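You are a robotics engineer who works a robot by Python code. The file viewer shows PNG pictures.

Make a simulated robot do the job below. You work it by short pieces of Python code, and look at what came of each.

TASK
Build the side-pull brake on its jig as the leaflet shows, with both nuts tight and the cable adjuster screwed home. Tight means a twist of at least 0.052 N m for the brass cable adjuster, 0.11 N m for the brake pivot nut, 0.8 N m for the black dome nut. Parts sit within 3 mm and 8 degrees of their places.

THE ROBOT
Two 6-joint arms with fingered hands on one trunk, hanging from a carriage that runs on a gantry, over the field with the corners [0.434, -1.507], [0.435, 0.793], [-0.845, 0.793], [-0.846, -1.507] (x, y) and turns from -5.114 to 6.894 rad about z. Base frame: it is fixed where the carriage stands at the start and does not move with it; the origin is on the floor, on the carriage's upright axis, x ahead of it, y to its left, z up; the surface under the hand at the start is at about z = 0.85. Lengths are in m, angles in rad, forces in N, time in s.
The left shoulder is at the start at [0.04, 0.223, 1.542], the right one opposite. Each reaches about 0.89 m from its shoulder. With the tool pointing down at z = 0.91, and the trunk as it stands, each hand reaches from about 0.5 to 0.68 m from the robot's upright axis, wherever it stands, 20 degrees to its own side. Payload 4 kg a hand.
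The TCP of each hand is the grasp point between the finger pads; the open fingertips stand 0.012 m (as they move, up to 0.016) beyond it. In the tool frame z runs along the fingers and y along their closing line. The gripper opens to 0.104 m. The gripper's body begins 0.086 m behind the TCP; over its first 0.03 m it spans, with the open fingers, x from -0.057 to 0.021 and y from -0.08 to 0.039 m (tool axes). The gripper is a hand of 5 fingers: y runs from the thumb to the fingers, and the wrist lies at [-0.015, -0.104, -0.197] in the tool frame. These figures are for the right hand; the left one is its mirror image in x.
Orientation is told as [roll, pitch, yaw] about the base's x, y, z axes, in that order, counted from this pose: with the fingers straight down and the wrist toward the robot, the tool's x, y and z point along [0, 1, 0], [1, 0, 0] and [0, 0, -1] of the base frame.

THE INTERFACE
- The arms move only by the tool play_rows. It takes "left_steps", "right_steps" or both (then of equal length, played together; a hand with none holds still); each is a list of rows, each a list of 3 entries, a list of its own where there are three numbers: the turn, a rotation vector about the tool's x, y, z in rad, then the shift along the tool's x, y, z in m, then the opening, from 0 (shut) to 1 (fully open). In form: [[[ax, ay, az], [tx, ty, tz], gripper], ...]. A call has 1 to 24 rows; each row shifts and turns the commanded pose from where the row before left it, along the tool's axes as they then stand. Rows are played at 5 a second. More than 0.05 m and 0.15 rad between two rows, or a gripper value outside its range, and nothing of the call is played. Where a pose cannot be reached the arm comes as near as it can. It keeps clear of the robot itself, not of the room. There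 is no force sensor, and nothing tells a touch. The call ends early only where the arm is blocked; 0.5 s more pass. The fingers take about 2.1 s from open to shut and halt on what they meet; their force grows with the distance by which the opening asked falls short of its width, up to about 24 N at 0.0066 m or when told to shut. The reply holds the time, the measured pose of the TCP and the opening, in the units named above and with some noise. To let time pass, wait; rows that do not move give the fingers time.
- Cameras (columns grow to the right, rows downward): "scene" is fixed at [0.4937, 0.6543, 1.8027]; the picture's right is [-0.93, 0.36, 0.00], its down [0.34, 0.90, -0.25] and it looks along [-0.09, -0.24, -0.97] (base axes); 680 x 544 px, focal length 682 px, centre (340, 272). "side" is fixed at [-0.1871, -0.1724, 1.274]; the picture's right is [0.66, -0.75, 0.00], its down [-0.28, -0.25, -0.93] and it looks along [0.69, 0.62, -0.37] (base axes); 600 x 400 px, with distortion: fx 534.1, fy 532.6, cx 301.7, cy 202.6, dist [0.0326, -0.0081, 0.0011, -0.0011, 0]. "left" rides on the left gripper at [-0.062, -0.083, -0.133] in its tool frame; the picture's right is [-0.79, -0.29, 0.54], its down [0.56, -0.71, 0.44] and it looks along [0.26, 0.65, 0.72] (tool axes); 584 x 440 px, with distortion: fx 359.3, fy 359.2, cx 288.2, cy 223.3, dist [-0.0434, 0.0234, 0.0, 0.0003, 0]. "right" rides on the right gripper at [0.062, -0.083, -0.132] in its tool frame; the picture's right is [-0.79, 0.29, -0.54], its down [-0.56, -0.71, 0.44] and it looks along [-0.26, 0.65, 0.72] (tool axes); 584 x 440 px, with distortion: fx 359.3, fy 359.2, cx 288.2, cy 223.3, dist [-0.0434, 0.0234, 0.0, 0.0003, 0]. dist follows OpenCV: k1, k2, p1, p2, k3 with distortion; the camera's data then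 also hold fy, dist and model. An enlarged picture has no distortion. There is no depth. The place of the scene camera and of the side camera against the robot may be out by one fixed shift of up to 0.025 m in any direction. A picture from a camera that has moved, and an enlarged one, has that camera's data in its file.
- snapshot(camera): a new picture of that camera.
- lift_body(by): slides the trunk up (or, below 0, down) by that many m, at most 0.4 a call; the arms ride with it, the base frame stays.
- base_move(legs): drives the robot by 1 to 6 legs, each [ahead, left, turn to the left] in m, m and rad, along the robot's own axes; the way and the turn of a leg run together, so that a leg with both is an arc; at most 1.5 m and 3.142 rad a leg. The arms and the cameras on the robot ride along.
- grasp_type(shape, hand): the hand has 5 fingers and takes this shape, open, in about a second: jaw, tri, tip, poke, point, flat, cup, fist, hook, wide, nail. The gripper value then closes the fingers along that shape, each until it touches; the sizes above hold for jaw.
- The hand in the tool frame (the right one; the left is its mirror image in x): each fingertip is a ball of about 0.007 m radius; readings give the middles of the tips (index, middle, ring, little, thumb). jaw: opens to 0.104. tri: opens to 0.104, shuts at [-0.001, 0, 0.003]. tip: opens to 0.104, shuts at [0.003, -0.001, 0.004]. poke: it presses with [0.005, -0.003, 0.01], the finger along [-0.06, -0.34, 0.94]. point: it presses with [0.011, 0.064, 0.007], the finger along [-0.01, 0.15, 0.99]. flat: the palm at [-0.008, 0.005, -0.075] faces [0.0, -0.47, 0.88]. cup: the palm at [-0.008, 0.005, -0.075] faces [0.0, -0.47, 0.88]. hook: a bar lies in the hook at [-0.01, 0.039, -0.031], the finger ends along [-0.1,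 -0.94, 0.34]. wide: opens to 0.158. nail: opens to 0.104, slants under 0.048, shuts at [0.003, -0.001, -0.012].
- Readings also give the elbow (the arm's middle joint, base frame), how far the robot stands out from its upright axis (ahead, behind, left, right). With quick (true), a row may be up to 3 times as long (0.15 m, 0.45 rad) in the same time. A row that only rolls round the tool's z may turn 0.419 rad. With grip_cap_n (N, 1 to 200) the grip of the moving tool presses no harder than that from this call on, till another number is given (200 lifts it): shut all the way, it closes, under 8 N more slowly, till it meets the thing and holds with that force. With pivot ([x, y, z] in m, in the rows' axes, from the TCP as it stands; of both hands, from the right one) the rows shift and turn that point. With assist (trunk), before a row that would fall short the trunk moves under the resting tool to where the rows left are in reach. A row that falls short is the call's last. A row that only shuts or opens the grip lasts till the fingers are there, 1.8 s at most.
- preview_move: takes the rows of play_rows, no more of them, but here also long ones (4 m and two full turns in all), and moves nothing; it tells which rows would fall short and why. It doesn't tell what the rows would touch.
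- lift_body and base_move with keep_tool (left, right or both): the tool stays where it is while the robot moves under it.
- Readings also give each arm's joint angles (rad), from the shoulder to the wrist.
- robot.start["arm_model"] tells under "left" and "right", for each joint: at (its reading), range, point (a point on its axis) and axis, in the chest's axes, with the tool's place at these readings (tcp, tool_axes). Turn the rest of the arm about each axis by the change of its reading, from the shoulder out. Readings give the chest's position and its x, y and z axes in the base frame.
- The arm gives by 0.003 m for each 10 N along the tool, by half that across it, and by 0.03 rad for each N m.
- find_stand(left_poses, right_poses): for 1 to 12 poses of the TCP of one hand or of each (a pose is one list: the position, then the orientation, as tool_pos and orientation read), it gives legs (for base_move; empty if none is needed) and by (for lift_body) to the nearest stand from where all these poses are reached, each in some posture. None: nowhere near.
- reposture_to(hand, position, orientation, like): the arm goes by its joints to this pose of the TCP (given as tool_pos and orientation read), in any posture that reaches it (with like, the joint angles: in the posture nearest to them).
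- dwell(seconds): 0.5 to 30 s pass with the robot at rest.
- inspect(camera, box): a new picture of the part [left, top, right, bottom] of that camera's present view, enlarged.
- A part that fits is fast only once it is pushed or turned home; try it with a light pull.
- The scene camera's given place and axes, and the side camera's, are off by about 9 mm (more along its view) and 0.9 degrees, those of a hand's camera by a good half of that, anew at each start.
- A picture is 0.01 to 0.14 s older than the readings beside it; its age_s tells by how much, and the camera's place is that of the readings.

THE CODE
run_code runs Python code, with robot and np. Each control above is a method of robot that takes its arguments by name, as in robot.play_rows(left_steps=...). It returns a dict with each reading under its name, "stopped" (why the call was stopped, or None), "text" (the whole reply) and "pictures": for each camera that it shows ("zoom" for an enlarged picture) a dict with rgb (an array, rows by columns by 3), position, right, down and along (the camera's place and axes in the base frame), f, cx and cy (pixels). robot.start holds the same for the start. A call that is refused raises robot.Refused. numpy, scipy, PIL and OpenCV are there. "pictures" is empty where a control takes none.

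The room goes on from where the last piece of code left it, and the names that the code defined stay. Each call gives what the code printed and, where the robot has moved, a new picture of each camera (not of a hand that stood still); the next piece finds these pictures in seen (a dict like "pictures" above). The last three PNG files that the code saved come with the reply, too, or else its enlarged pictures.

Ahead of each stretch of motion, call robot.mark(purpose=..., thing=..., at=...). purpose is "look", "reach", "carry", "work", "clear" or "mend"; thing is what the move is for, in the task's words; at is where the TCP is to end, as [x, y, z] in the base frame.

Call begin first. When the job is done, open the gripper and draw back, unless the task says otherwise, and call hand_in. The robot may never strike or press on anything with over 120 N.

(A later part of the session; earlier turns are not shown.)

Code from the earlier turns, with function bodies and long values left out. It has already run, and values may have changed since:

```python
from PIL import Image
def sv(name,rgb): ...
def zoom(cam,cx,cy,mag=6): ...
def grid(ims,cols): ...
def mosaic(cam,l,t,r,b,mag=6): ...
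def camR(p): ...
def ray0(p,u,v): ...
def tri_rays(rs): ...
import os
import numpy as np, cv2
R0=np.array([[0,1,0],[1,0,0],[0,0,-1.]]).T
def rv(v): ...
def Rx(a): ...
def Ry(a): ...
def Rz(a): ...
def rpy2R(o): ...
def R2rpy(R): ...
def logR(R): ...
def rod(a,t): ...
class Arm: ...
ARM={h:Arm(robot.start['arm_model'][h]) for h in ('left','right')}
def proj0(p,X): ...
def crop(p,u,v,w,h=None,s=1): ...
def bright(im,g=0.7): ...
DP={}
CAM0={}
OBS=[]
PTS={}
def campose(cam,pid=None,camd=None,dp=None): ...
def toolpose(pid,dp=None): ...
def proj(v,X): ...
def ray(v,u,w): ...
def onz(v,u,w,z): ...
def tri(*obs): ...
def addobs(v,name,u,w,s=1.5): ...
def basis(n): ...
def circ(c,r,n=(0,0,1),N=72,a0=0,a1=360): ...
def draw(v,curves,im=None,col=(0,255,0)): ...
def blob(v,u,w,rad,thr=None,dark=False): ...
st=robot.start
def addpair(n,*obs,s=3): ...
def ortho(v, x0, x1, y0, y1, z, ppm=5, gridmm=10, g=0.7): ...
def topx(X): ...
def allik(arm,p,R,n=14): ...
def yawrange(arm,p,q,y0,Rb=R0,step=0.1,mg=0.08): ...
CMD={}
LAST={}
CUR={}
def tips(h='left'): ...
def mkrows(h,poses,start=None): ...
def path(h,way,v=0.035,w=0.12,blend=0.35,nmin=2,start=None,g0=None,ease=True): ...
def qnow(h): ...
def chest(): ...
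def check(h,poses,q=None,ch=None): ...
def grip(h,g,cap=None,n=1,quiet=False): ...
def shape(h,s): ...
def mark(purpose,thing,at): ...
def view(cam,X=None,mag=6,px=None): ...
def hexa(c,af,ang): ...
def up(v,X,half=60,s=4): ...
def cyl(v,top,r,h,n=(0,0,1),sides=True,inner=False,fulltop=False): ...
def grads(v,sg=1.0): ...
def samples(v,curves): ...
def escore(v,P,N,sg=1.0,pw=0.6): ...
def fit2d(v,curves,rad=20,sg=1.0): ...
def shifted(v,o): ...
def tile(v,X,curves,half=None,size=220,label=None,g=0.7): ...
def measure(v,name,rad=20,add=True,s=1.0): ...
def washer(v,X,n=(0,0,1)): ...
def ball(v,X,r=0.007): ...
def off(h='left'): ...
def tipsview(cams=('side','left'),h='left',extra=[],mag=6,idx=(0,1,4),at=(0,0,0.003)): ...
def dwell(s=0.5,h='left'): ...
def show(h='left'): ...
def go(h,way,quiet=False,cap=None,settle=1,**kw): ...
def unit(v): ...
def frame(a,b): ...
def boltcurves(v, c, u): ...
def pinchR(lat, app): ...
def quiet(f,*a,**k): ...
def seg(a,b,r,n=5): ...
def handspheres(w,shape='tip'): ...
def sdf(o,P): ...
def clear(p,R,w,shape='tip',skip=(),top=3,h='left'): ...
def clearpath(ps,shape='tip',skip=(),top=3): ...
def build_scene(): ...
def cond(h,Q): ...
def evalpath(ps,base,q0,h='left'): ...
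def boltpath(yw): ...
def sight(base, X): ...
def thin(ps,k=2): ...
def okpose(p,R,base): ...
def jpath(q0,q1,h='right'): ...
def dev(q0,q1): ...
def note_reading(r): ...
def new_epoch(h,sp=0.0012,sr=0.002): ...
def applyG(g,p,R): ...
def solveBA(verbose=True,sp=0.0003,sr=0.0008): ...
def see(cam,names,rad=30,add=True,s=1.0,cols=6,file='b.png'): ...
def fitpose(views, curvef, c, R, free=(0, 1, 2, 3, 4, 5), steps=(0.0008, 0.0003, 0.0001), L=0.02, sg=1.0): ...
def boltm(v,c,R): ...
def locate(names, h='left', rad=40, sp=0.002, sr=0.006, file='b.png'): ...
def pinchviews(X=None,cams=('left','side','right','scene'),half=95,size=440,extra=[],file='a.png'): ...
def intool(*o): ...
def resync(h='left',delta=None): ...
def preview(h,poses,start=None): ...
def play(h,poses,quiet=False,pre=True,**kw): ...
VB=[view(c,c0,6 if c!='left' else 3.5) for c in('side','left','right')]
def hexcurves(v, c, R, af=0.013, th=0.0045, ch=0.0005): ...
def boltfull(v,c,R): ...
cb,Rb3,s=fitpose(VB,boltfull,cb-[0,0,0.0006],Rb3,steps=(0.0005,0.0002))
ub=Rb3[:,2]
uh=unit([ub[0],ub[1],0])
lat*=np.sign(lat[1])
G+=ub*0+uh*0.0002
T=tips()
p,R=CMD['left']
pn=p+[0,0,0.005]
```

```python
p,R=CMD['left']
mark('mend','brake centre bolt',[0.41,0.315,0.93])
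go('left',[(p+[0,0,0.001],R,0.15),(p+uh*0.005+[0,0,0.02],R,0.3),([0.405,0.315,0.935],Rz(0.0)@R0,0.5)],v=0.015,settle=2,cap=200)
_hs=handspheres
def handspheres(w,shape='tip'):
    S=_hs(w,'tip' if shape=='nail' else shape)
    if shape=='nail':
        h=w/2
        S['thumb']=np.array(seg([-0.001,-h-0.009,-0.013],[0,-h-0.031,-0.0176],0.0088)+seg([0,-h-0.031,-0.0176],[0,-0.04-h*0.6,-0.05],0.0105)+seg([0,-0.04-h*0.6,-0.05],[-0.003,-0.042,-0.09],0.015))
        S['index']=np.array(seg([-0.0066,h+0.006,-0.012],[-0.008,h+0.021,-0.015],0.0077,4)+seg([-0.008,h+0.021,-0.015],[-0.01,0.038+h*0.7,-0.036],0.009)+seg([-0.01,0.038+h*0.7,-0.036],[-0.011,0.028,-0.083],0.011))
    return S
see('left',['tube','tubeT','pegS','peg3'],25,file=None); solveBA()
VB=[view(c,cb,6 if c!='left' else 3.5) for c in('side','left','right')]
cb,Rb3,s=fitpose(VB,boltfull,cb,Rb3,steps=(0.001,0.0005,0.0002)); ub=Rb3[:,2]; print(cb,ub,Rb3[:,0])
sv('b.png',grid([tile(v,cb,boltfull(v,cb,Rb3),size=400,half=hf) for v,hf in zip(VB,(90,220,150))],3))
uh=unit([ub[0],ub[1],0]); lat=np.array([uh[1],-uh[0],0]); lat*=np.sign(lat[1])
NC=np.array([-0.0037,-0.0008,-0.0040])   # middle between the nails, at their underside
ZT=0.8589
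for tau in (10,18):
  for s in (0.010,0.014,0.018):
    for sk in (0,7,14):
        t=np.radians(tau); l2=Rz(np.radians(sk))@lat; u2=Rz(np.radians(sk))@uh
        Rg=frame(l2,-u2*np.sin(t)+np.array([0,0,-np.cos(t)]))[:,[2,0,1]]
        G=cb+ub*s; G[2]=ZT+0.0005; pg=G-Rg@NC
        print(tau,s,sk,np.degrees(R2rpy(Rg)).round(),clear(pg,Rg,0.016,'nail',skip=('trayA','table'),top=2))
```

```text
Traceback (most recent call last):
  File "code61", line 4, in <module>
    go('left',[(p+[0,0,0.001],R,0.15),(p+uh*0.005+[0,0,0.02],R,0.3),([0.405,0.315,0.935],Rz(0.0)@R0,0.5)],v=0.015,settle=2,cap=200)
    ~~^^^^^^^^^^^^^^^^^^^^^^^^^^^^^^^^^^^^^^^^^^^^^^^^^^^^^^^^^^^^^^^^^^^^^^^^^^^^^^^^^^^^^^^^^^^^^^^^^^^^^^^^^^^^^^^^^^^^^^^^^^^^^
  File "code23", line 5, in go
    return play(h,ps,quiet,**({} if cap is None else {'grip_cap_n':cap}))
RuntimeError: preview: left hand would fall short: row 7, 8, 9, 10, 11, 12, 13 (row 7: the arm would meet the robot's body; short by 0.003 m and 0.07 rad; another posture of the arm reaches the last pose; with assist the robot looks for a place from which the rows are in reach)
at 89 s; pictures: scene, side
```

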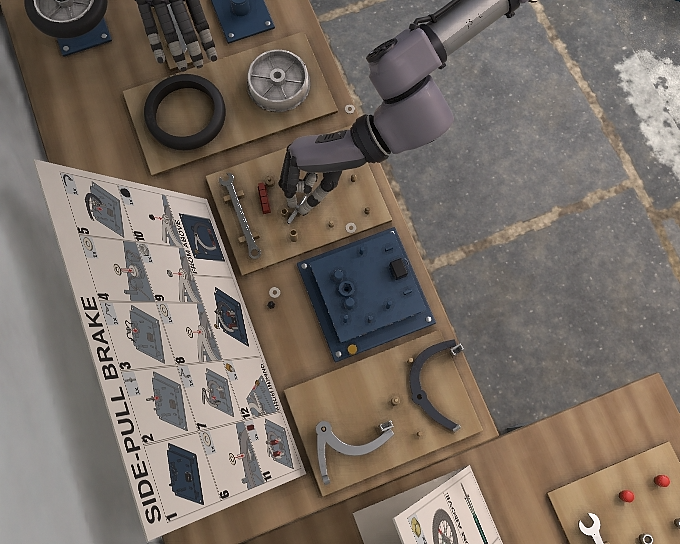

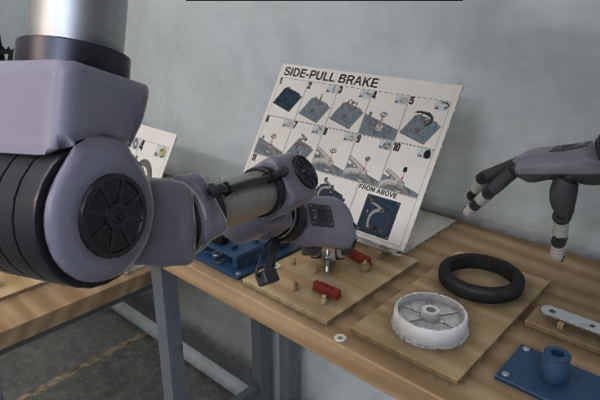

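```python
_hs=handspheres
def handspheres(w,shape='tip'):
    S=_hs(w,'tip' if shape=='nail' else shape)
    if shape=='nail':
        h=w/2
        S['thumb']=np.array(seg([-0.001,-h-0.009,-0.013],[0,-h-0.031,-0.0176],0.0088)+seg([0,-h-0.031,-0.0176],[0,-0.04-h*0.6,-0.05],0.0105)+seg([0,-0.04-h*0.6,-0.05],[-0.003,-0.042,-0.09],0.015))
        S['index']=np.array(seg([-0.0066,h+0.006,-0.012],[-0.008,h+0.021,-0.015],0.0077,4)+seg([-0.008,h+0.021,-0.015],[-0.01,0.038+h*0.7,-0.036],0.009)+seg([-0.01,0.038+h*0.7,-0.036],[-0.011,0.028,-0.083],0.011))
    return S
NC=np.array([-0.0037,-0.0008,-0.0040]); ZT=0.8589
def nailpose(tau,s,sk,sgn=1):
    t=np.radians(tau); l2=Rz(np.radians(sk))@lat*sgn; u2=Rz(np.radians(sk))@uh
    Rg=frame(l2,-u2*np.sin(t)+np.array([0,0,-np.cos(t)]))[:,[2,0,1]]
    G=cb+ub*s; G[2]=ZT+0.0005; return G-Rg@NC,Rg
for tau in (10,18):
  for s in (0.012,0.016,0.02):
    print(tau,s,[(sk,clear(*nailpose(tau,s,sk),0.016,'nail',skip=('trayA','table'),top=1)[0]) for sk in (-14,-7,0,7,14)])
pg,Rg=nailpose(15,0.014,-5); print(np.degrees(R2rpy(Rg)))
Rup=rv(unit(np.cross(ub,[0,0,1]))*np.arccos(ub[2]))@Rg; rod=Rg.T@(cb+ub*0.014-pg)
for yw in range(-240,-100,20):
    Rp=Rz(np.radians(yw))@Rup; pp=np.array([*PTS['boss'][:2],0.922])-Rp@rod
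    print(yw,'wrist',(pp+Rp@[0.015,-0.104,-0.197]).round(2),'cam',(pp+Rp@CAM0['left'][0]).round(3),clear(pp,Rp,0.012,'nail',top=2))
```

```text
10 0.012 [(-14, (3.7, 'thumb', 'pegS')), (-7, (0.6, 'thumb', 'pegS')), (0, (-1.2, 'thumb', 'pegS')), (7, (-1.3, 'thumb', 'pegS')), (14, (0.4, 'thumb', 'pegS'))]
10 0.016 [(-14, (5.7, 'thumb', 'pegS')), (-7, (2.0, 'thumb', 'pegS')), (0, (-0.6, 'thumb', 'pegS')), (7, (-1.7, 'thumb', 'pegS')), (14, (-0.9, 'thumb', 'pegS'))]
10 0.02 [(-14, (8.2, 'thumb', 'pegS')), (-7, (4.1, 'thumb', 'pegS')), (0, (0.8, 'thumb', 'pegS')), (7, (-1.2, 'thumb', 'pegS')), (14, (-1.6, 'thumb', 'pegS'))]
18 0.012 [(-14, (4.8, 'thumb', 'pegS')), (-7, (1.3, 'thumb', 'pegS')), (0, (-1.1, 'thumb', 'pegS')), (7, (-2.1, 'thumb', 'pegS')), (14, (-1.7, 'thumb', 'pegS'))]
18 0.016 [(-14, (7.0, 'thumb', 'pegS')), (-7, (3.0, 'thumb', 'pegS')), (0, (-0.1, 'thumb', 'pegS')), (7, (-1.8, 'thumb', 'pegS')), (14, (-2.3, 'thumb', 'pegS'))]
18 0.02 [(-14, (8.0, 'index', 'peg2')), (-7, (5.3, 'thumb', 'pegS')), (0, (1.7, 'thumb', 'pegS')), (7, (-0.9, 'thumb', 'pegS')), (14, (-2.5, 'index', 'peg2'))]
[-15.       0.     124.7192]
-240 wrist [0.26 0.62 0.98] cam [0.303 0.586 0.892] [(1.8, 'cam', 'trayB'), (5.3, 'index', 'post1')]
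-220 wrist [0.21 0.56 0.98] cam [0.266 0.547 0.892] [(4.6, 'index', 'post1'), (7.4, 'index', 'bigR')]
-200 wrist [0.19 0.49 0.98] cam [0.245 0.498 0.892] [(6.4, 'index', 'bigR'), (7.8, 'index', 'post1')]
-180 wrist [0.19 0.42 0.98] cam [0.242 0.445 0.892] [(6.6, 'index', 'bigR'), (17.6, 'index', 'boss')]
-160 wrist [0.22 0.35 0.98] cam [0.257 0.394 0.892] [(9.0, 'index', 'bigR'), (17.5, 'index', 'boss')]
-140 wrist [0.27 0.3  0.98] cam [0.289 0.351 0.892] [(5.3, 'cam', 'trayA'), (9.8, 'cam', 'table')]
-120 wrist [0.33 0.26 0.98] cam [0.334 0.322 0.892] [(-11.2, 'cam', 'peg3'), (-0.0, 'cam', 'padF')]
at 89 s; pictures: none, as the robot has not moved
```

```python
pg,Rg=nailpose(14,0.017,-6); rod=Rg.T@(cb+ub*0.017-pg)
def handR(az,tilt):
    # tool y along azimuth az; hand leaning by tilt toward the index side (negative: little-finger side)
    return Rz(az)@Rx(tilt)@R0
print(np.degrees(R2rpy(Rg)),np.degrees(R2rpy(handR(np.radians(124),np.radians(-14)))))
def seq(azp):
    Rp=handR(np.radians(azp),np.radians(80)); pp=np.array([*PTS['boss'][:2],0.925])-Rp@rod
    return path('left',[([0.41,0.315,0.94],handR(0,0.1),0.15),(pg+[0,0,0.06],handR(np.radians(62),0),0.15),(pg+[0,0,0.05],Rg,0.15),(pg,Rg,0.15),(pg+[0,0,0.07],Rg,0),
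       ([0.40,0.38,0.97],handR(np.radians(40),0.1),0),([0.39,0.44,0.98],handR(np.radians((40+azp)/2-20),0.7),0),(pp+[0,0,0.04],Rp,0),(pp,Rp,0)],v=0.05,w=0.2,blend=0.2)
SQ={a:seq(a) for a in(-90,-60,-30)}
res=[]
for x in(-0.05,0,0.05,0.1):
 for y in (-0.1,-0.05,0,0.05):
  for z in(0,-0.05,-0.1,-0.15):
   for hd in (-0.3,0,0.22):
    base=(x,y,z,hd); out=[]
    for a in SQ:
        e=evalpath(SQ[a],base,np.array([-0.45,0.1,1.8,0.5,-0.5,-1.5]))
        out.append(None if e is None else (round(float(e[0][:,1].min()),2),round(float(e[1]),2),round(float(e[2]),3)))
    g=[o for o in out if o is not None and o[0]>-0.12 and o[1]>0.05]
    if g: res.append((len(g),min(o[2] for o in g),base,out))
for r_ in sorted(res,key=lambda r:(r[0],r[1]),reverse=True)[:14]: print(r_)
```

```text
[-14.       0.     123.7192] [-14.   0. 124.]
Traceback (most recent call last):
  File "code63", line 19, in <module>
    e=evalpath(SQ[a],base,np.array([-0.45,0.1,1.8,0.5,-0.5,-1.5]))
  File "code29", line 11, in evalpath
    ck=quiet(check,h,ps,q=q0,ch=ch)
  File "code27", line 3, in quiet
    with contextlib.redirect_stdout(io.StringIO()): return f(*a,**k)
                                                           ~^^^^^^^^
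TypeError: 'numpy.ndarray' object is not callable
at 89 s; pictures: none, as the robot has not moved
```

```python
rodt=rod.copy()
def rod(a,t):
    K=np.array([[0,-a[2],a[1]],[a[2],0,-a[0]],[-a[1],a[0],0]])
    return np.eye(3)+np.sin(t)*K+(1-np.cos(t))*(K@K)
res=[]
for x in(-0.05,0,0.05,0.1):
 for y in (-0.1,-0.05,0,0.05):
  for z in(0,-0.05,-0.1,-0.15):
   for hd in (-0.3,0,0.22):
    base=(x,y,z,hd); out=[]
    for a in SQ:
        e=evalpath(SQ[a],base,np.array([-0.45,0.1,1.8,0.5,-0.5,-1.5]))
        out.append(None if e is None else (round(float(e[0][:,1].min()),2),round(float(e[1]),2),round(float(e[2]),3)))
    g=[o for o in out if o is not None and o[0]>-0.12 and o[1]>0.05]
    if g: res.append((len(g),min(o[2] for o in g),base,out))
for r_ in sorted(res,key=lambda r:(r[0],r[1]),reverse=True)[:14]: print(r_)
```

```text
(2, 0.026, (0, 0, -0.05, -0.3), [None, (0.04, 0.22, 0.026), (0.04, 0.23, 0.026)])
(2, 0.025, (0, 0.05, -0.05, -0.3), [None, (-0.08, 0.22, 0.025), (-0.08, 0.23, 0.025)])
(2, 0.024, (0, 0.05, -0.1, -0.3), [None, (-0.09, 0.1, 0.024), (-0.09, 0.1, 0.024)])
(2, 0.022, (-0.05, 0.05, -0.05, -0.3), [None, (-0.03, 0.22, 0.022), (-0.03, 0.23, 0.022)])
(2, 0.021, (-0.05, 0.05, -0.1, -0.3), [None, (-0.04, 0.09, 0.021), (-0.04, 0.1, 0.021)])
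(2, 0.02, (-0.05, 0, -0.1, -0.3), [None, (0.08, 0.09, 0.02), (0.08, 0.1, 0.02)])
(2, 0.018, (-0.05, 0, -0.05, -0.3), [None, (0.07, 0.22, 0.019), (0.07, 0.24, 0.018)])
(2, 0.017, (0, -0.05, -0.15, 0), [None, (-0.1, 0.16, 0.017), (-0.1, 0.18, 0.051)])
(2, 0.015, (0, -0.05, -0.1, 0), [(-0.09, 0.29, 0.015), None, (-0.09, 0.3, 0.045)])
(2, 0.011, (-0.05, -0.1, -0.05, 0), [None, (0.02, 0.42, 0.011), (0.02, 0.33, 0.031)])
(1, 0.051, (0.05, -0.05, -0.1, 0), [None, (-0.1, 0.03, 0.026), (-0.1, 0.3, 0.051)])
(1, 0.048, (0, -0.1, -0.15, 0), [None, None, (0.03, 0.17, 0.048)])
(1, 0.046, (-0.05, -0.05, -0.15, 0), [None, None, (-0.09, 0.2, 0.046)])
(1, 0.044, (0, -0.1, -0.1, 0), [None, None, (0.03, 0.3, 0.044)])
at 89 s; pictures: none, as the robot has not moved
```

```python
pr,Rr=ARM['right'].fk(qnow('right'))
for base in ((0.05,-0.08,-0.1,0),(0.05,-0.065,-0.1,0),(0.07,-0.07,-0.1,0),(0.05,-0.08,-0.1,0.05),(0.08,-0.1,-0.1,0.1),(0.05,-0.08,-0.12,0.05)):
    e=evalpath(SQ[-30],base,np.array([-0.45,0.1,1.8,0.5,-0.5,-1.5]))
    Rc=Rz(base[3]); P=np.array([base[0],base[1],1.542+base[2]])+Rc@pr; c=P+Rc@Rr@CAM0['right'][0]; Y=(PTS['boss']+[0,0,0.02]-c)@(Rc@Rr@CAM0['right'][1])
    print(base,None if e is None else (round(float(e[0][:,1].min()),2),round(float(e[1]),2),round(float(e[2]),3)),P.round(2),(int(288+359*Y[0]/Y[2]),int(223+359*Y[1]/Y[2])),np.linalg.norm(Y).round(2))
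p,R=CMD['left']
mark('mend','brake centre bolt',p+[0,0,0.06])
go('left',[(p+[0,0,0.001],R,0.15),(p+uh*0.005+[0,0,0.02],R,0.25),(p+[0.005,0.01,0.06],rv(0.25*logR(R0@R.T))@R,0.3)],v=0.015,settle=0,cap=200)
```

```text
(0.05, -0.08, -0.1, 0) (-0.02, 0.29, 0.043) [ 0.43 -0.12  0.98] (247, 42) 0.71
(0.05, -0.065, -0.1, 0) (-0.06, 0.29, 0.048) [ 0.43 -0.11  0.98] (247, 44) 0.7
(0.07, -0.07, -0.1, 0) (-0.05, 0.29, 0.035) [ 0.45 -0.11  0.98] (237, 35) 0.7
(0.05, -0.08, -0.1, 0.05) (-0.07, 0.32, 0.044) [ 0.43 -0.11  0.98] (259, 55) 0.7
(0.08, -0.1, -0.1, 0.1) (-0.06, 0.34, 0.037) [ 0.46 -0.11  0.98] (258, 53) 0.7
(0.05, -0.08, -0.12, 0.05) (-0.07, 0.28, 0.048) [ 0.43 -0.11  0.96] (266, 45) 0.69
left40 t 91.5 cmd [0.4188 0.327  0.9368] rpy [ 33.8  -8.9 -31.9] w 0.0294 | read-cmd [-0.8 -1.5  1.9] fk-cmd [0.2 0.1 0.2] rot [-2. -3.  4.]
at 92 s; pictures: scene, left, side
```

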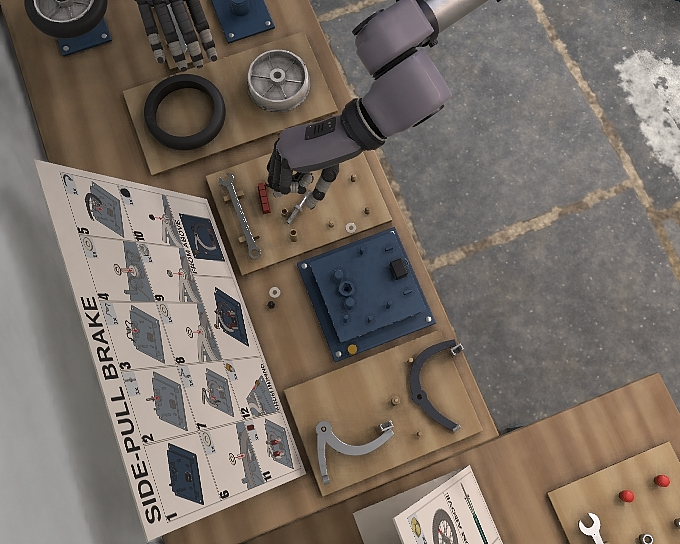

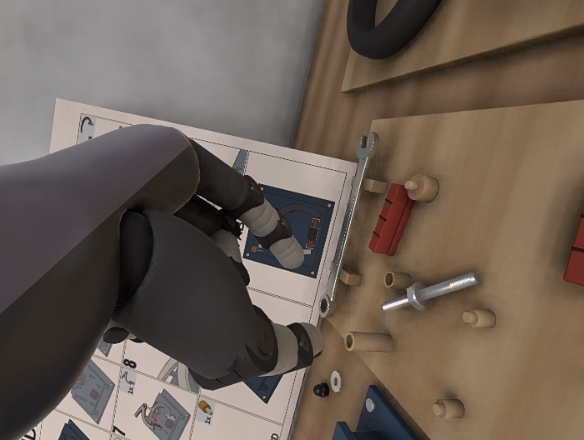

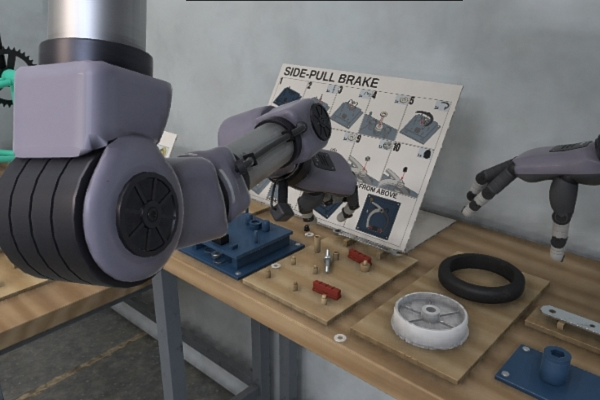

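```python
dwell(0.5)
see('left',['tube','tubeT','pegS','peg3','w1'],25,file=None); solveBA()
VB=[view(c,cb,6 if c!='left' else 3.5) for c in('side','left','right','scene')]
cb,Rb3,s=fitpose(VB,boltfull,cb,Rb3,steps=(0.001,0.0005,0.0002)); ub=Rb3[:,2]; print(cb,ub,Rb3[:,0])
sv('b.png',grid([tile(v,cb,boltfull(v,cb,Rb3),size=330,half=hf) for v,hf in zip(VB,(90,220,150,150))],4))
uh=unit([ub[0],ub[1],0]); lat=np.array([uh[1],-uh[0],0]); lat*=np.sign(lat[1])
mark('mend','brake centre bolt',CMD['left'][0])
r=robot.base_move(legs=[[-0.055,-0.0915,-0.2]],keep_tool='left'); note_reading(r)
for k in ('stopped','left_tool_pos','left_orientation','robot x, y, heading','chest position','left_joint angles'): print(k,r[k])
shape('left','nail')
new_epoch('left'); new_epoch('right',0.002,0.004)
ims=see('left',['tube','tubeT','pegS','peg3','w1'],40,file=None)+see('right',['w2','w3','tube','tubeT','boss','post2','post3'],20,file=None)
sv('a.png',grid(ims,6)); solveBA()
```

```text
left41 t 92.0 cmd [0.4188 0.327  0.9368] rpy [ 33.8  -8.9 -32. ] w 0.0294 | read-cmd [-0.9 -1.4  1.7] fk-cmd [ 0.1  0.1 -0.4] rot [-2. -3.  2.] 
rms 0.61 n 129 boss [0.3948 0.4633 0.8949] [0.7 0.6 0.6]
leftcam [-5.  -4.7 -6.3 -4.3 14.2 -5.9] [0.6 0.6 0.6 1.8 2.4 2.5] G {('left', 2): array([-0.2, -0.7, -0.6,  0.1, -0.5,  0.8])} dp [ 0.1 -0.3  0.4 -0.3 -0.6  1.3]
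[0.4138 0.3194 0.8657] [-0.7845 -0.6086 -0.1194] [-0.6114  0.7912 -0.0152]
stopped None
left_tool_pos [0.4194, 0.3294, 0.9368]
left_orientation [0.588, -0.155, -0.554]
robot x, y, heading [0.0505, -0.075, 0.024]
chest position [0.0515, -0.0749, 1.443]
left_joint angles [-0.532, 0.407, 0.0, 1.958, 0.08, -0.445, -0.4]
left fk [0.4197 0.3271 0.9372] read [0.4194 0.3292 0.9369]
right fk [ 0.4278 -0.1107  0.9797] read [ 0.4285 -0.1106  0.9799]
rms 1.21 n 141 boss [0.3951 0.4633 0.8949] [0.7 0.5 0.6]
leftcam [-5.  -4.8 -6.2 -4.8 14.5 -5.4] [0.6 0.6 0.6 1.8 2.3 2.4] G {('left', 3): array([-0.5, -0.6, -0.1, -0.6,  0.4, -1.1])} dp [-0.  -0.  -0.  -0.1  0.1 -0.1]
  big ('right', 'right43e', 'boss') [-12.4  -7.6]
  big ('right', 'right43e', 'post2') [2.8 3.4]
  big ('right', 'right43e', 'post3') [-2.4 -7.4]
at 96 s; pictures: scene, right, left, side, b.png, a.png
```

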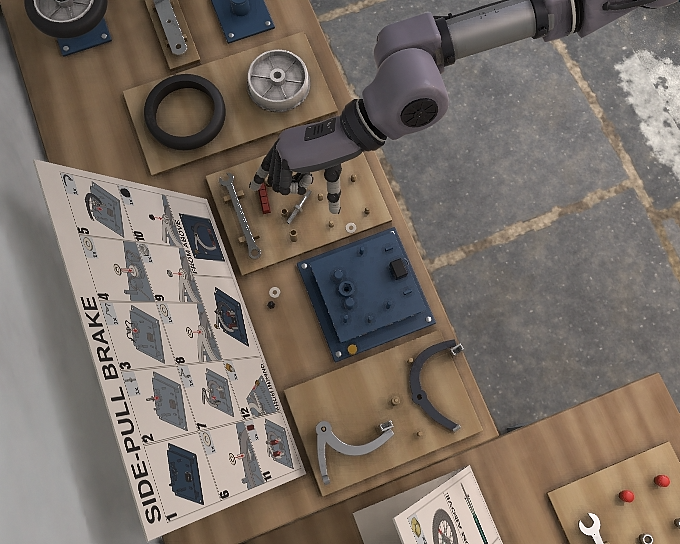

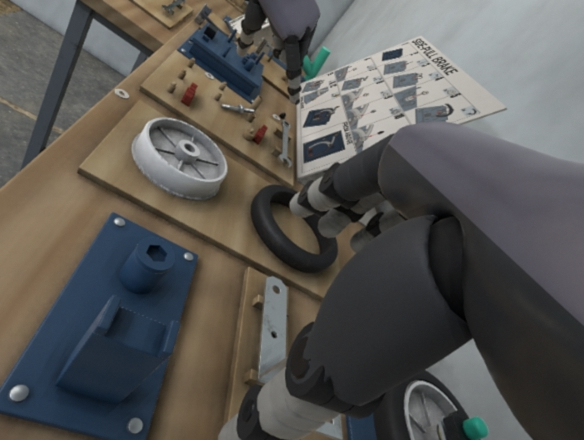

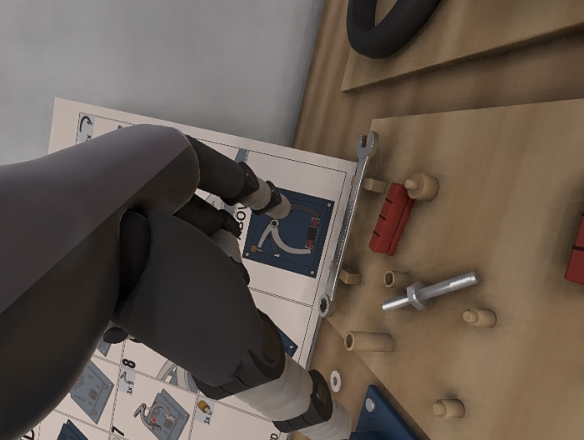

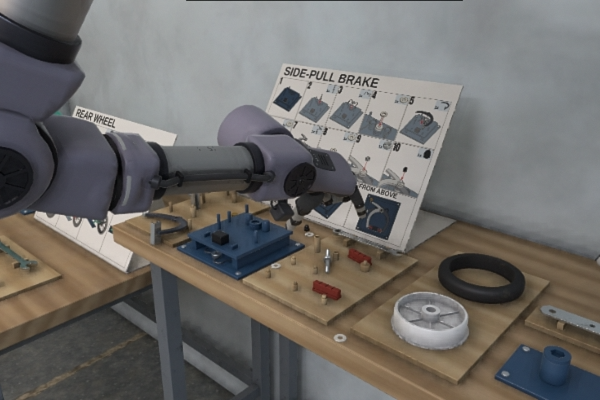

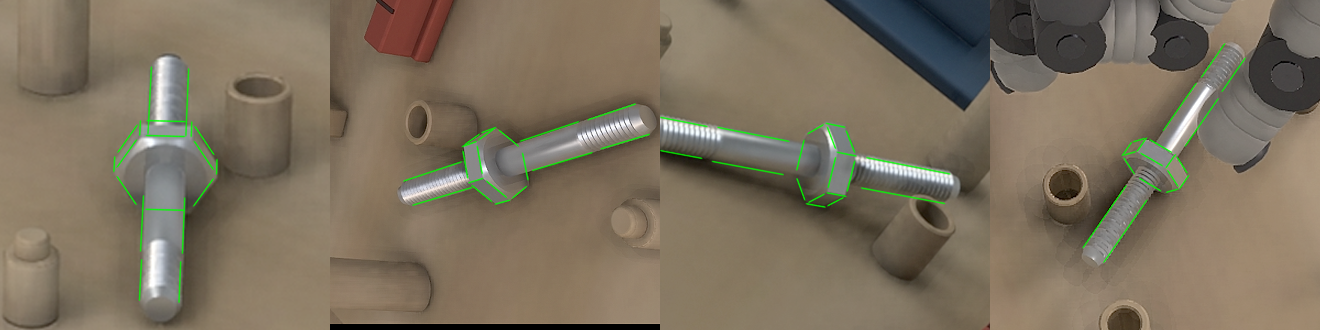

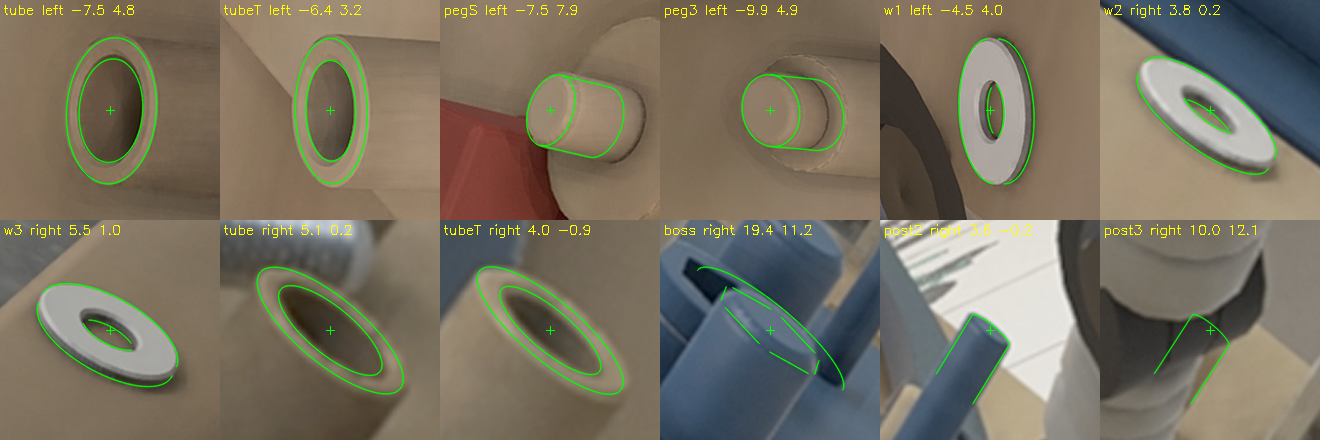

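```python
def dropobs(cam,*names):
    OBS[:]=[o for o in OBS if not(o[0]==cam and o[1]==CUR.get(cam) and o[2] in names)]
dropobs('right','boss','post3'); solveBA()
pg,Rg=nailpose(14,0.017,-6); rodt=Rg.T@(cb+ub*0.017-pg); print(np.degrees(R2rpy(Rg)),clear(pg,Rg,0.016,'nail',skip=('trayA','table')))
ps=path('left',[([0.412,0.32,0.945],handR(0,0.15),0.5),(pg+[0,0,0.075],handR(np.radians(62),0),0.2),(pg+[0,0,0.055],Rg,0.16),(pg+[0,0,0.02],Rg,0.16)],v=0.02,w=0.14)
print(len(ps),clearpath(ps,'nail'))
mark('mend','brake centre bolt',pg+[0,0,0.02])
play('left',ps+[ps[-1]]*3); print(tips())
ims=see('left',['tube','tubeT','peg3','w2','peg1','rivA'],40,add=False)
```

```text
rms 0.6 n 139 boss [0.3948 0.4633 0.8949] [0.6 0.5 0.6]
leftcam [-5.  -4.7 -6.3 -4.4 14.1 -6.1] [0.6 0.6 0.6 1.8 2.3 2.4] G {('left', 3): array([-0.5, -0.7, -0.1, -0.6,  0.4, -1.1])} dp [-0.  -0.  -0.  -0.1  0.1 -0.1]
[-14.       0.     121.8024] [(5.3, 'thumb', 'pegS'), (7.7, 'index', 'peg1'), (9.7, 'index', 'peg2')]
25 [(13.0, 'thumb', 'pegS', 24), (15.5, 'index', 'peg2', 24), (18.9, 'index', 'peg1', 24)]
left45 t 101.9 cmd [0.3979 0.3083 0.8746] rpy [-13.9   0.2 121.9] w 0.0182 | read-cmd [-1.3  0.6 -0.9] fk-cmd [ 0.2 -0.6 -1. ] rot [-3. -0.  1.] 
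[[-0.007   0.0149 -0.0116]
 [ 0.0101 -0.0041 -0.0475]
 [ 0.026  -0.007  -0.055 ]
 [ 0.0426 -0.0102 -0.0616]
 [-0.0005 -0.0172 -0.0131]]
at 102 s; pictures: scene, left, side, b.png
```

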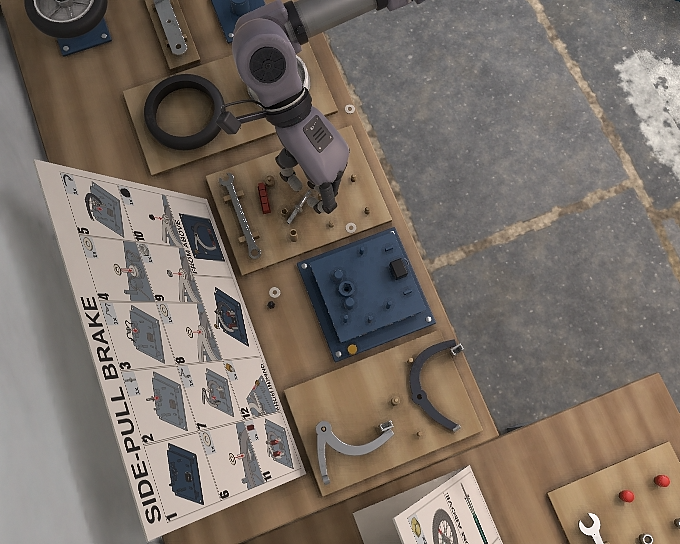

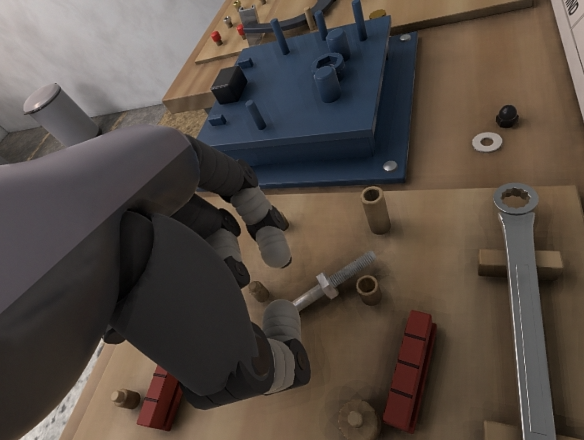

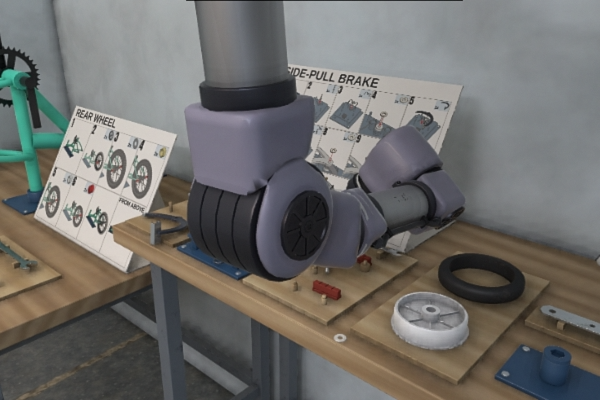

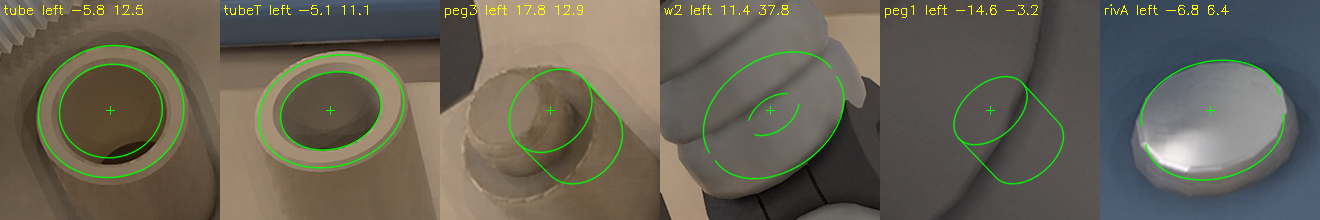

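```python
HANDPOLY=np.array([(-20,115),(170,115),(215,140),(305,205),(312,270),(335,330),(362,460),(-20,460)],np.float32)
FEAT=['tube','tubeT','w1','w2','w3','ring','boss','pegS','peg3','peg1','post1','post2','post3','post4']
def visible(h='left',names=None):
    b=st['pictures'][h]; v=dict(cam=h,pid=CUR[h],f=b['f'],cx=b['cx'],cy=b['cy']); c,R=campose(h,CUR[h]); out=[]
    for k in names or FEAT:
        if (PTS[k]-c)@R[:,2]<0.03: continue
        u,w=proj(v,PTS[k])
        if 22<u<562 and 22<w<418 and cv2.pointPolygonTest(HANDPOLY,(float(u),float(w)),True)<-10: out.append(k)
    return out
def recal(names=None,rad=22,file='b.png'):
    ks=visible('left',names); print(ks); see('left',ks,rad,file=file,cols=8); solveBA(False)
    # drop what does not fit
    bad=[]
    for o in OBS:
        if o[1]==CUR['left']:
            c,R=campose(o[0],o[1]); Y=(PTS[o[2]]-c)@R
            if np.abs(Y[:2]/Y[2]-o[3:5]).max()/o[5]>4: bad.append(o[2])
    if bad: print('dropped',bad); dropobs('left',*bad)
    solveBA()
recal()
VB=[view(c,cb,6 if c!='left' else 4) for c in('left','scene')]
cb,Rb3,s=fitpose(VB,boltfull,cb,Rb3,free=(0,1,2),steps=(0.0005,0.0002)); print(cb)
p,R=toolpose(CUR['left']); print('nail mid',p+R@NC,'aim',cb+ub*0.017)
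vv=pinchviews(X=p+R@NC,cams=('left','right','scene'),half=130,extra=[lambda v:boltfull(v,cb,Rb3)])
```

```text
['tube', 'tubeT', 'w1', 'ring', 'boss', 'post1']
rms 0.64 n 145 boss [0.3947 0.4628 0.895 ] [0.4 0.4 0.5]
leftcam [-5.1 -4.  -6.1 -2.9 12.7 -7.6] [0.4 0.4 0.5 1.2 1.1 2.1] G {('left', 3): array([-0.1, -0.3, -0.4, -0.9, -0.2, -1.1])} dp [ 0.1  0.2 -0.2 -0.2 -0.1 -0. ]
[0.4142 0.319  0.8656]
nail mid [0.4009 0.3096 0.8789] aim [0.4009 0.3087 0.8636]
at 102 s; pictures: b.png, a.png
```

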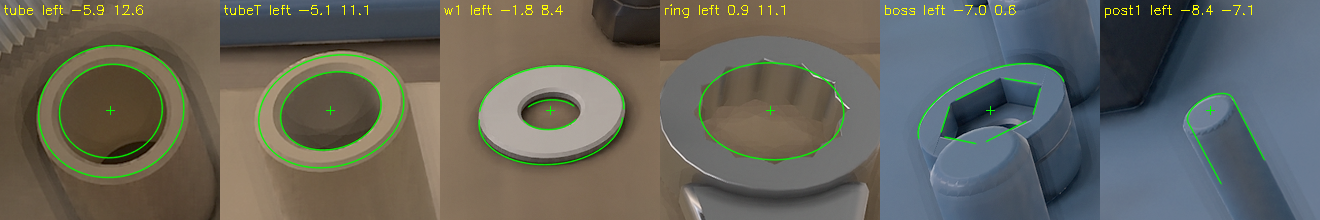

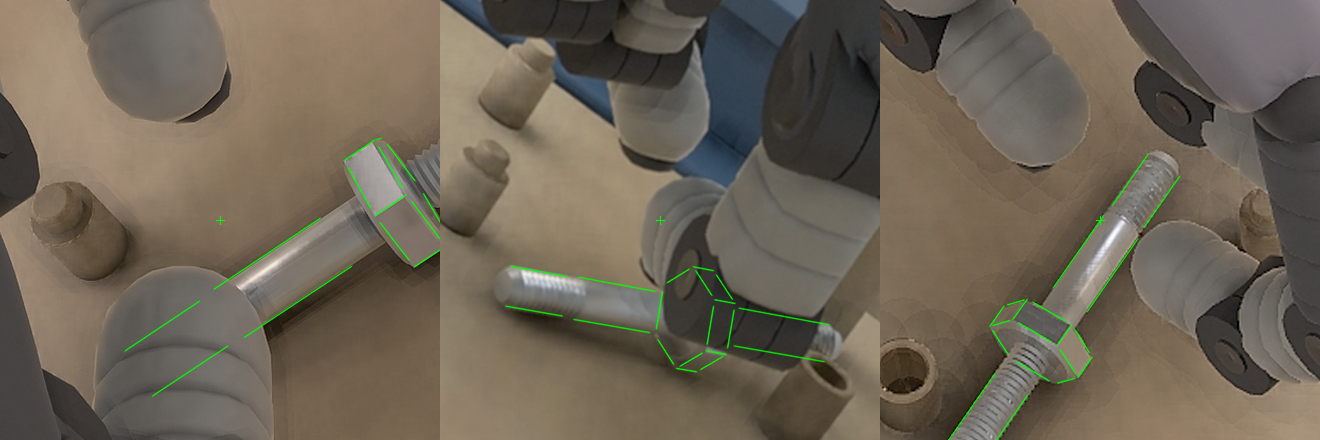

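```python
p,R=CMD['left']; pa,Ra=toolpose(CUR['left'])
G=cb+ub*0.017; G[2]=0.8588; pn=p+(G-(pa+Ra@NC))
mark('mend','brake centre bolt',pn)
go('left',[(pn+[0,0,0.004],R,0.16),(pn,R,0.16)],v=0.005,settle=1); print(tips())
v0=[view(c,G+[0,0,0.005]) for c in('left','right','scene')]
grip('left',0,cap=5,n=2); print(tips())
v1=[view(c,G+[0,0,0.005]) for c in('left','right','scene')]
X=G+[0,0,0.005]
sv('a.png',grid([tile(v,X,[X],half=hf,size=420) for vs_ in(v0,v1) for v,hf in zip(vs_,(220,70,100))],3))
```

```text
left46 t 103.6 cmd [0.3981 0.3077 0.8542] rpy [-13.9   0.2 121.9] w 0.0182 | read-cmd [-0.1 -0.1 -1. ] fk-cmd [-0.2 -0.8  0.4] rot [-3.  0.  1.] 
[[-0.007   0.0149 -0.0116]
 [ 0.0101 -0.0041 -0.0475]
 [ 0.026  -0.007  -0.055 ]
 [ 0.0426 -0.0102 -0.0616]
 [-0.0005 -0.0172 -0.0131]]
left47 t 105.3 cmd [0.3981 0.3077 0.8542] rpy [-13.9   0.2 121.9] w 0.0017 | read-cmd [-0.3  0.1 -0.6] fk-cmd [-0.5 -1.   0.2] rot [-3.  0.  1.] 
[[-0.006   0.0056 -0.0118]
 [ 0.0097 -0.0033 -0.0529]
 [ 0.0259 -0.008  -0.0604]
 [ 0.0422 -0.0103 -0.0669]
 [ 0.0001 -0.0098 -0.0132]]
at 105 s; pictures: scene, left, side, a.png
```

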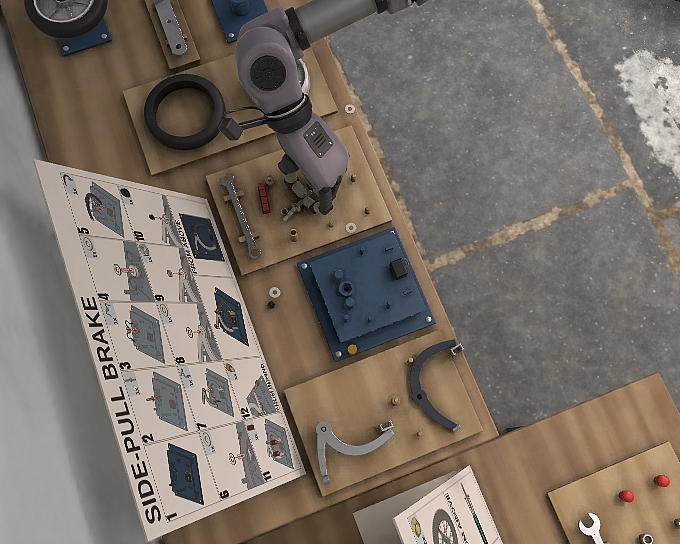

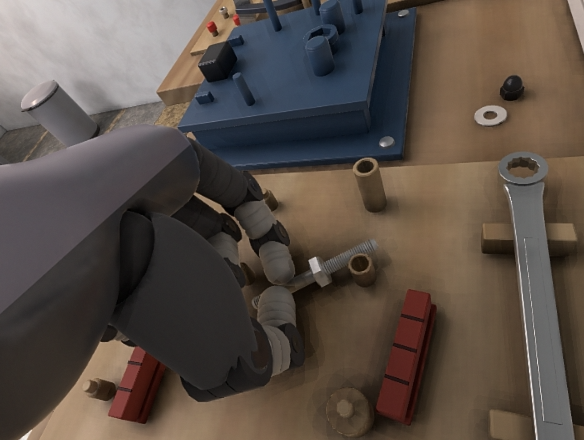

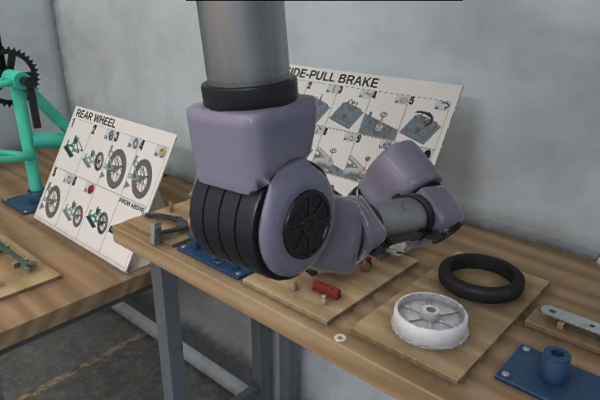

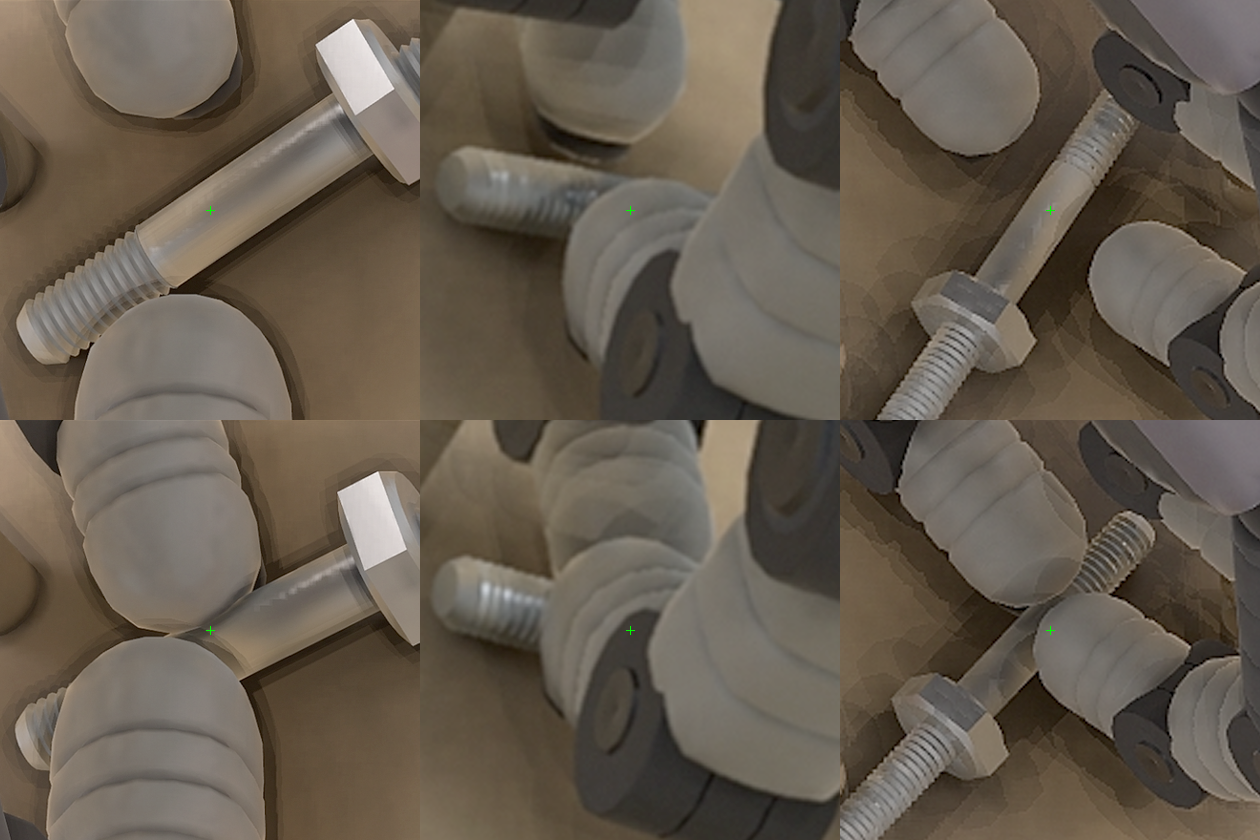

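```python
p,R=CMD['left']; pn=p+[0,0,0.006]
mark('mend','brake centre bolt',pn)
go('left',[(pn,R,0)],v=0.004,settle=3); print(tips())
X=G+[0,0,0.011]
v1=[view(c,X) for c in('left','right','scene')]
sv('a.png',grid([tile(v,X,[X],half=hf,size=420) for v,hf in zip(v1,(280,130,160))],3))
```

```text
left48 t 106.9 cmd [0.3981 0.3077 0.8602] rpy [-13.9   0.2 121.9] w 0.0014 | read-cmd [-0.8 -0.5 -1.4] fk-cmd [-0.2 -0.5  0.1] rot [-3.  0.  1.] 
[[-0.006   0.0056 -0.0118]
 [ 0.0102 -0.0014 -0.0563]
 [ 0.0272 -0.005  -0.0635]
 [ 0.0432 -0.0086 -0.069 ]
 [ 0.0001 -0.0098 -0.0132]]
at 107 s; pictures: scene, left, side, a.png
```

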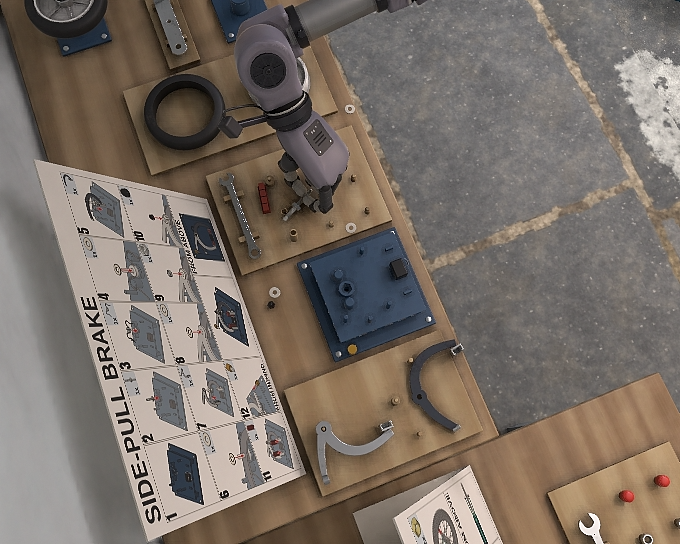

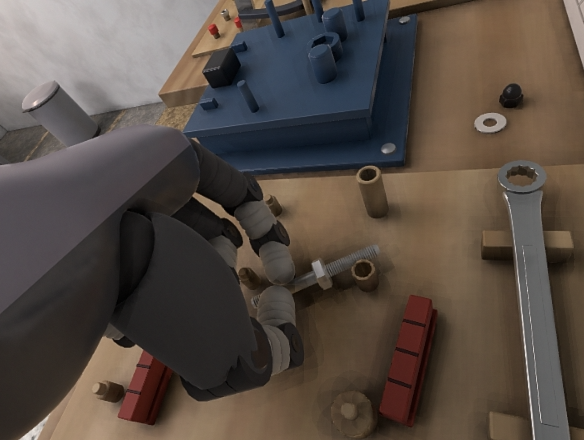

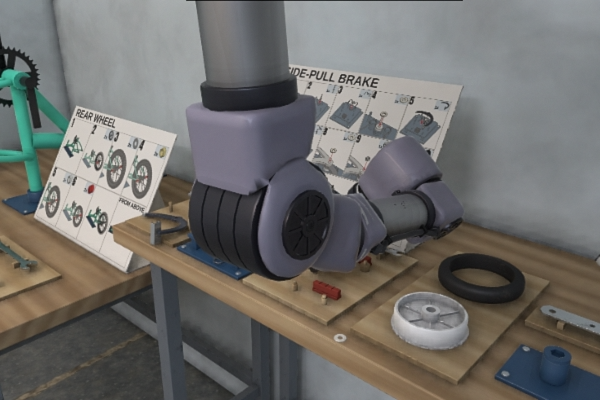

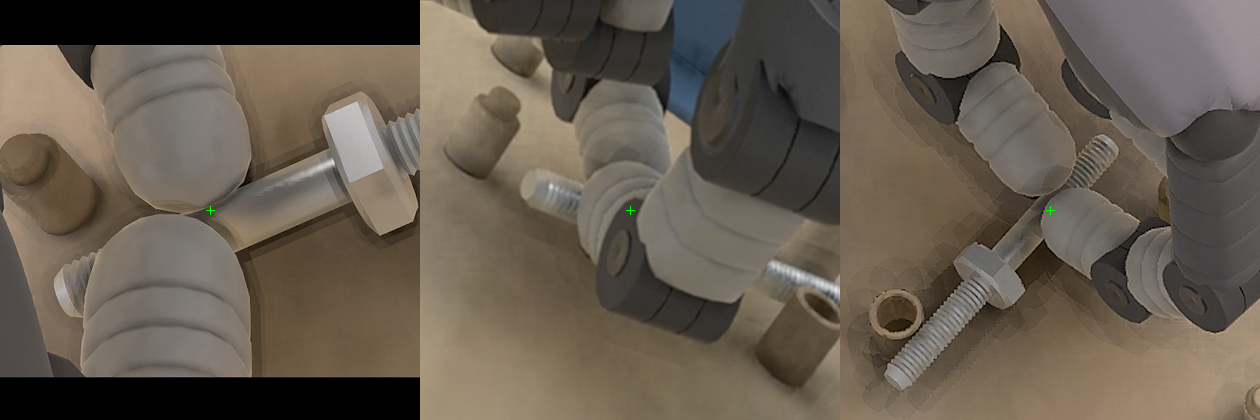

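```python
p,R=CMD['left']; pn=p+[0,0,0.05]
mark('carry','brake centre bolt',pn)
go('left',[(pn,R,0)],v=0.008,settle=3); print(tips(),LAST['left_width'])
p,R=toolpose(CUR['left']); X=p+R@[-0.018,0,-0.004]
VB=[view(c,X,4 if c=='left' else 6) for c in('left','right','scene')]
sv('a.png',grid([bright(v['rgb']) for v in VB],3))
```

```text
left49 t 109.4 cmd [0.3981 0.3077 0.9102] rpy [-13.9   0.2 121.9] w 0.001 | read-cmd [-0.4 -0.9 -0. ] fk-cmd [-0.5 -1.6  0.4] rot [-3.  0.  1.] 
[[-0.0066  0.0056 -0.0117]
 [ 0.0102 -0.0014 -0.0563]
 [ 0.0272 -0.005  -0.0635]
 [ 0.0432 -0.0086 -0.069 ]
 [ 0.0001 -0.0098 -0.0132]] 0.001
at 109 s; pictures: scene, left, side
```

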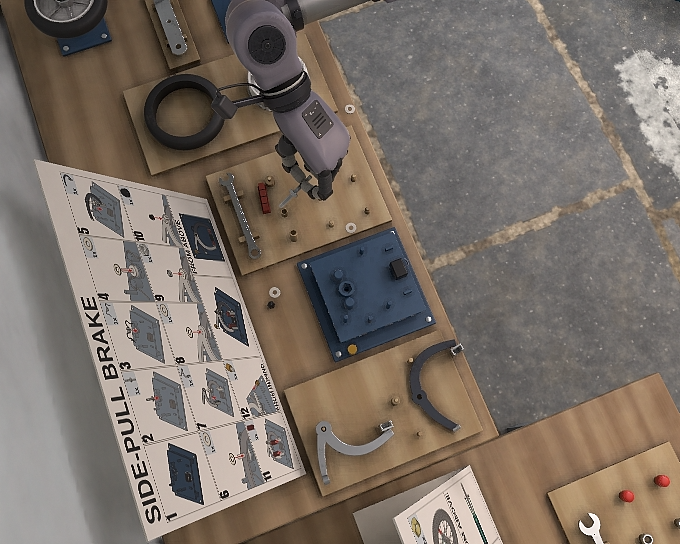

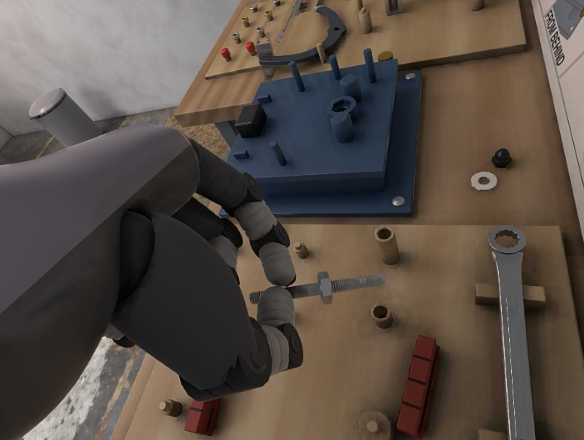

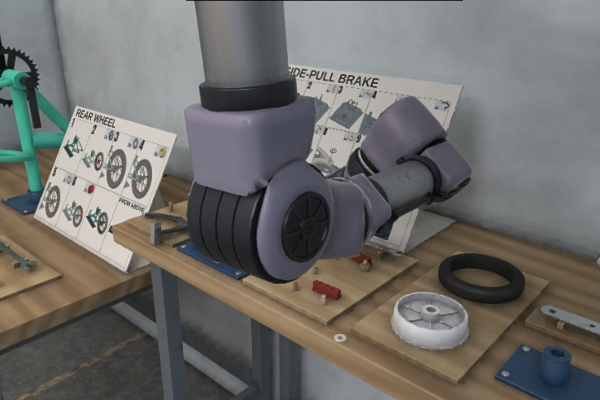

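```python
VB=[view(c,X,4 if c=='left' else 6) for c in('left','right','scene')]
sv('c.png',grid([bright(v['rgb']) for v in VB],3)); print(os.path.getmtime('a.png'))
```

```text
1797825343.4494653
at 109 s; pictures: none, as the robot has not moved
```

```python
def sv(name,rgb):
    im=np.asarray(rgb).astype(np.uint8); m=max(im.shape[:2])
    if m>1900: print('scaled',name,1900/m); im=cv2.resize(im,None,fx=1900/m,fy=1900/m,interpolation=cv2.INTER_AREA)
    Image.fromarray(im).save(name)
def strip(vs,w=600,h=440,name='a.png',curves=None):
    # side by side, 600 px each; each view is replaced by its crop so that pixel readings apply
    out=[]
    for v in vs:
        H,W=v['rgb'].shape[:2]; d={k:x for k,x in v.items() if not isinstance(k,tuple)}
        out.append(crop(d,W/2,H/2,w,h))
    sv(name,grid([bright(v['rgb']) if curves is None else draw(v,curves(v),bright(v['rgb'])) for v in out],len(out))); return out
VB=strip(VB)
```

```text
at 109 s; pictures: a.png
```

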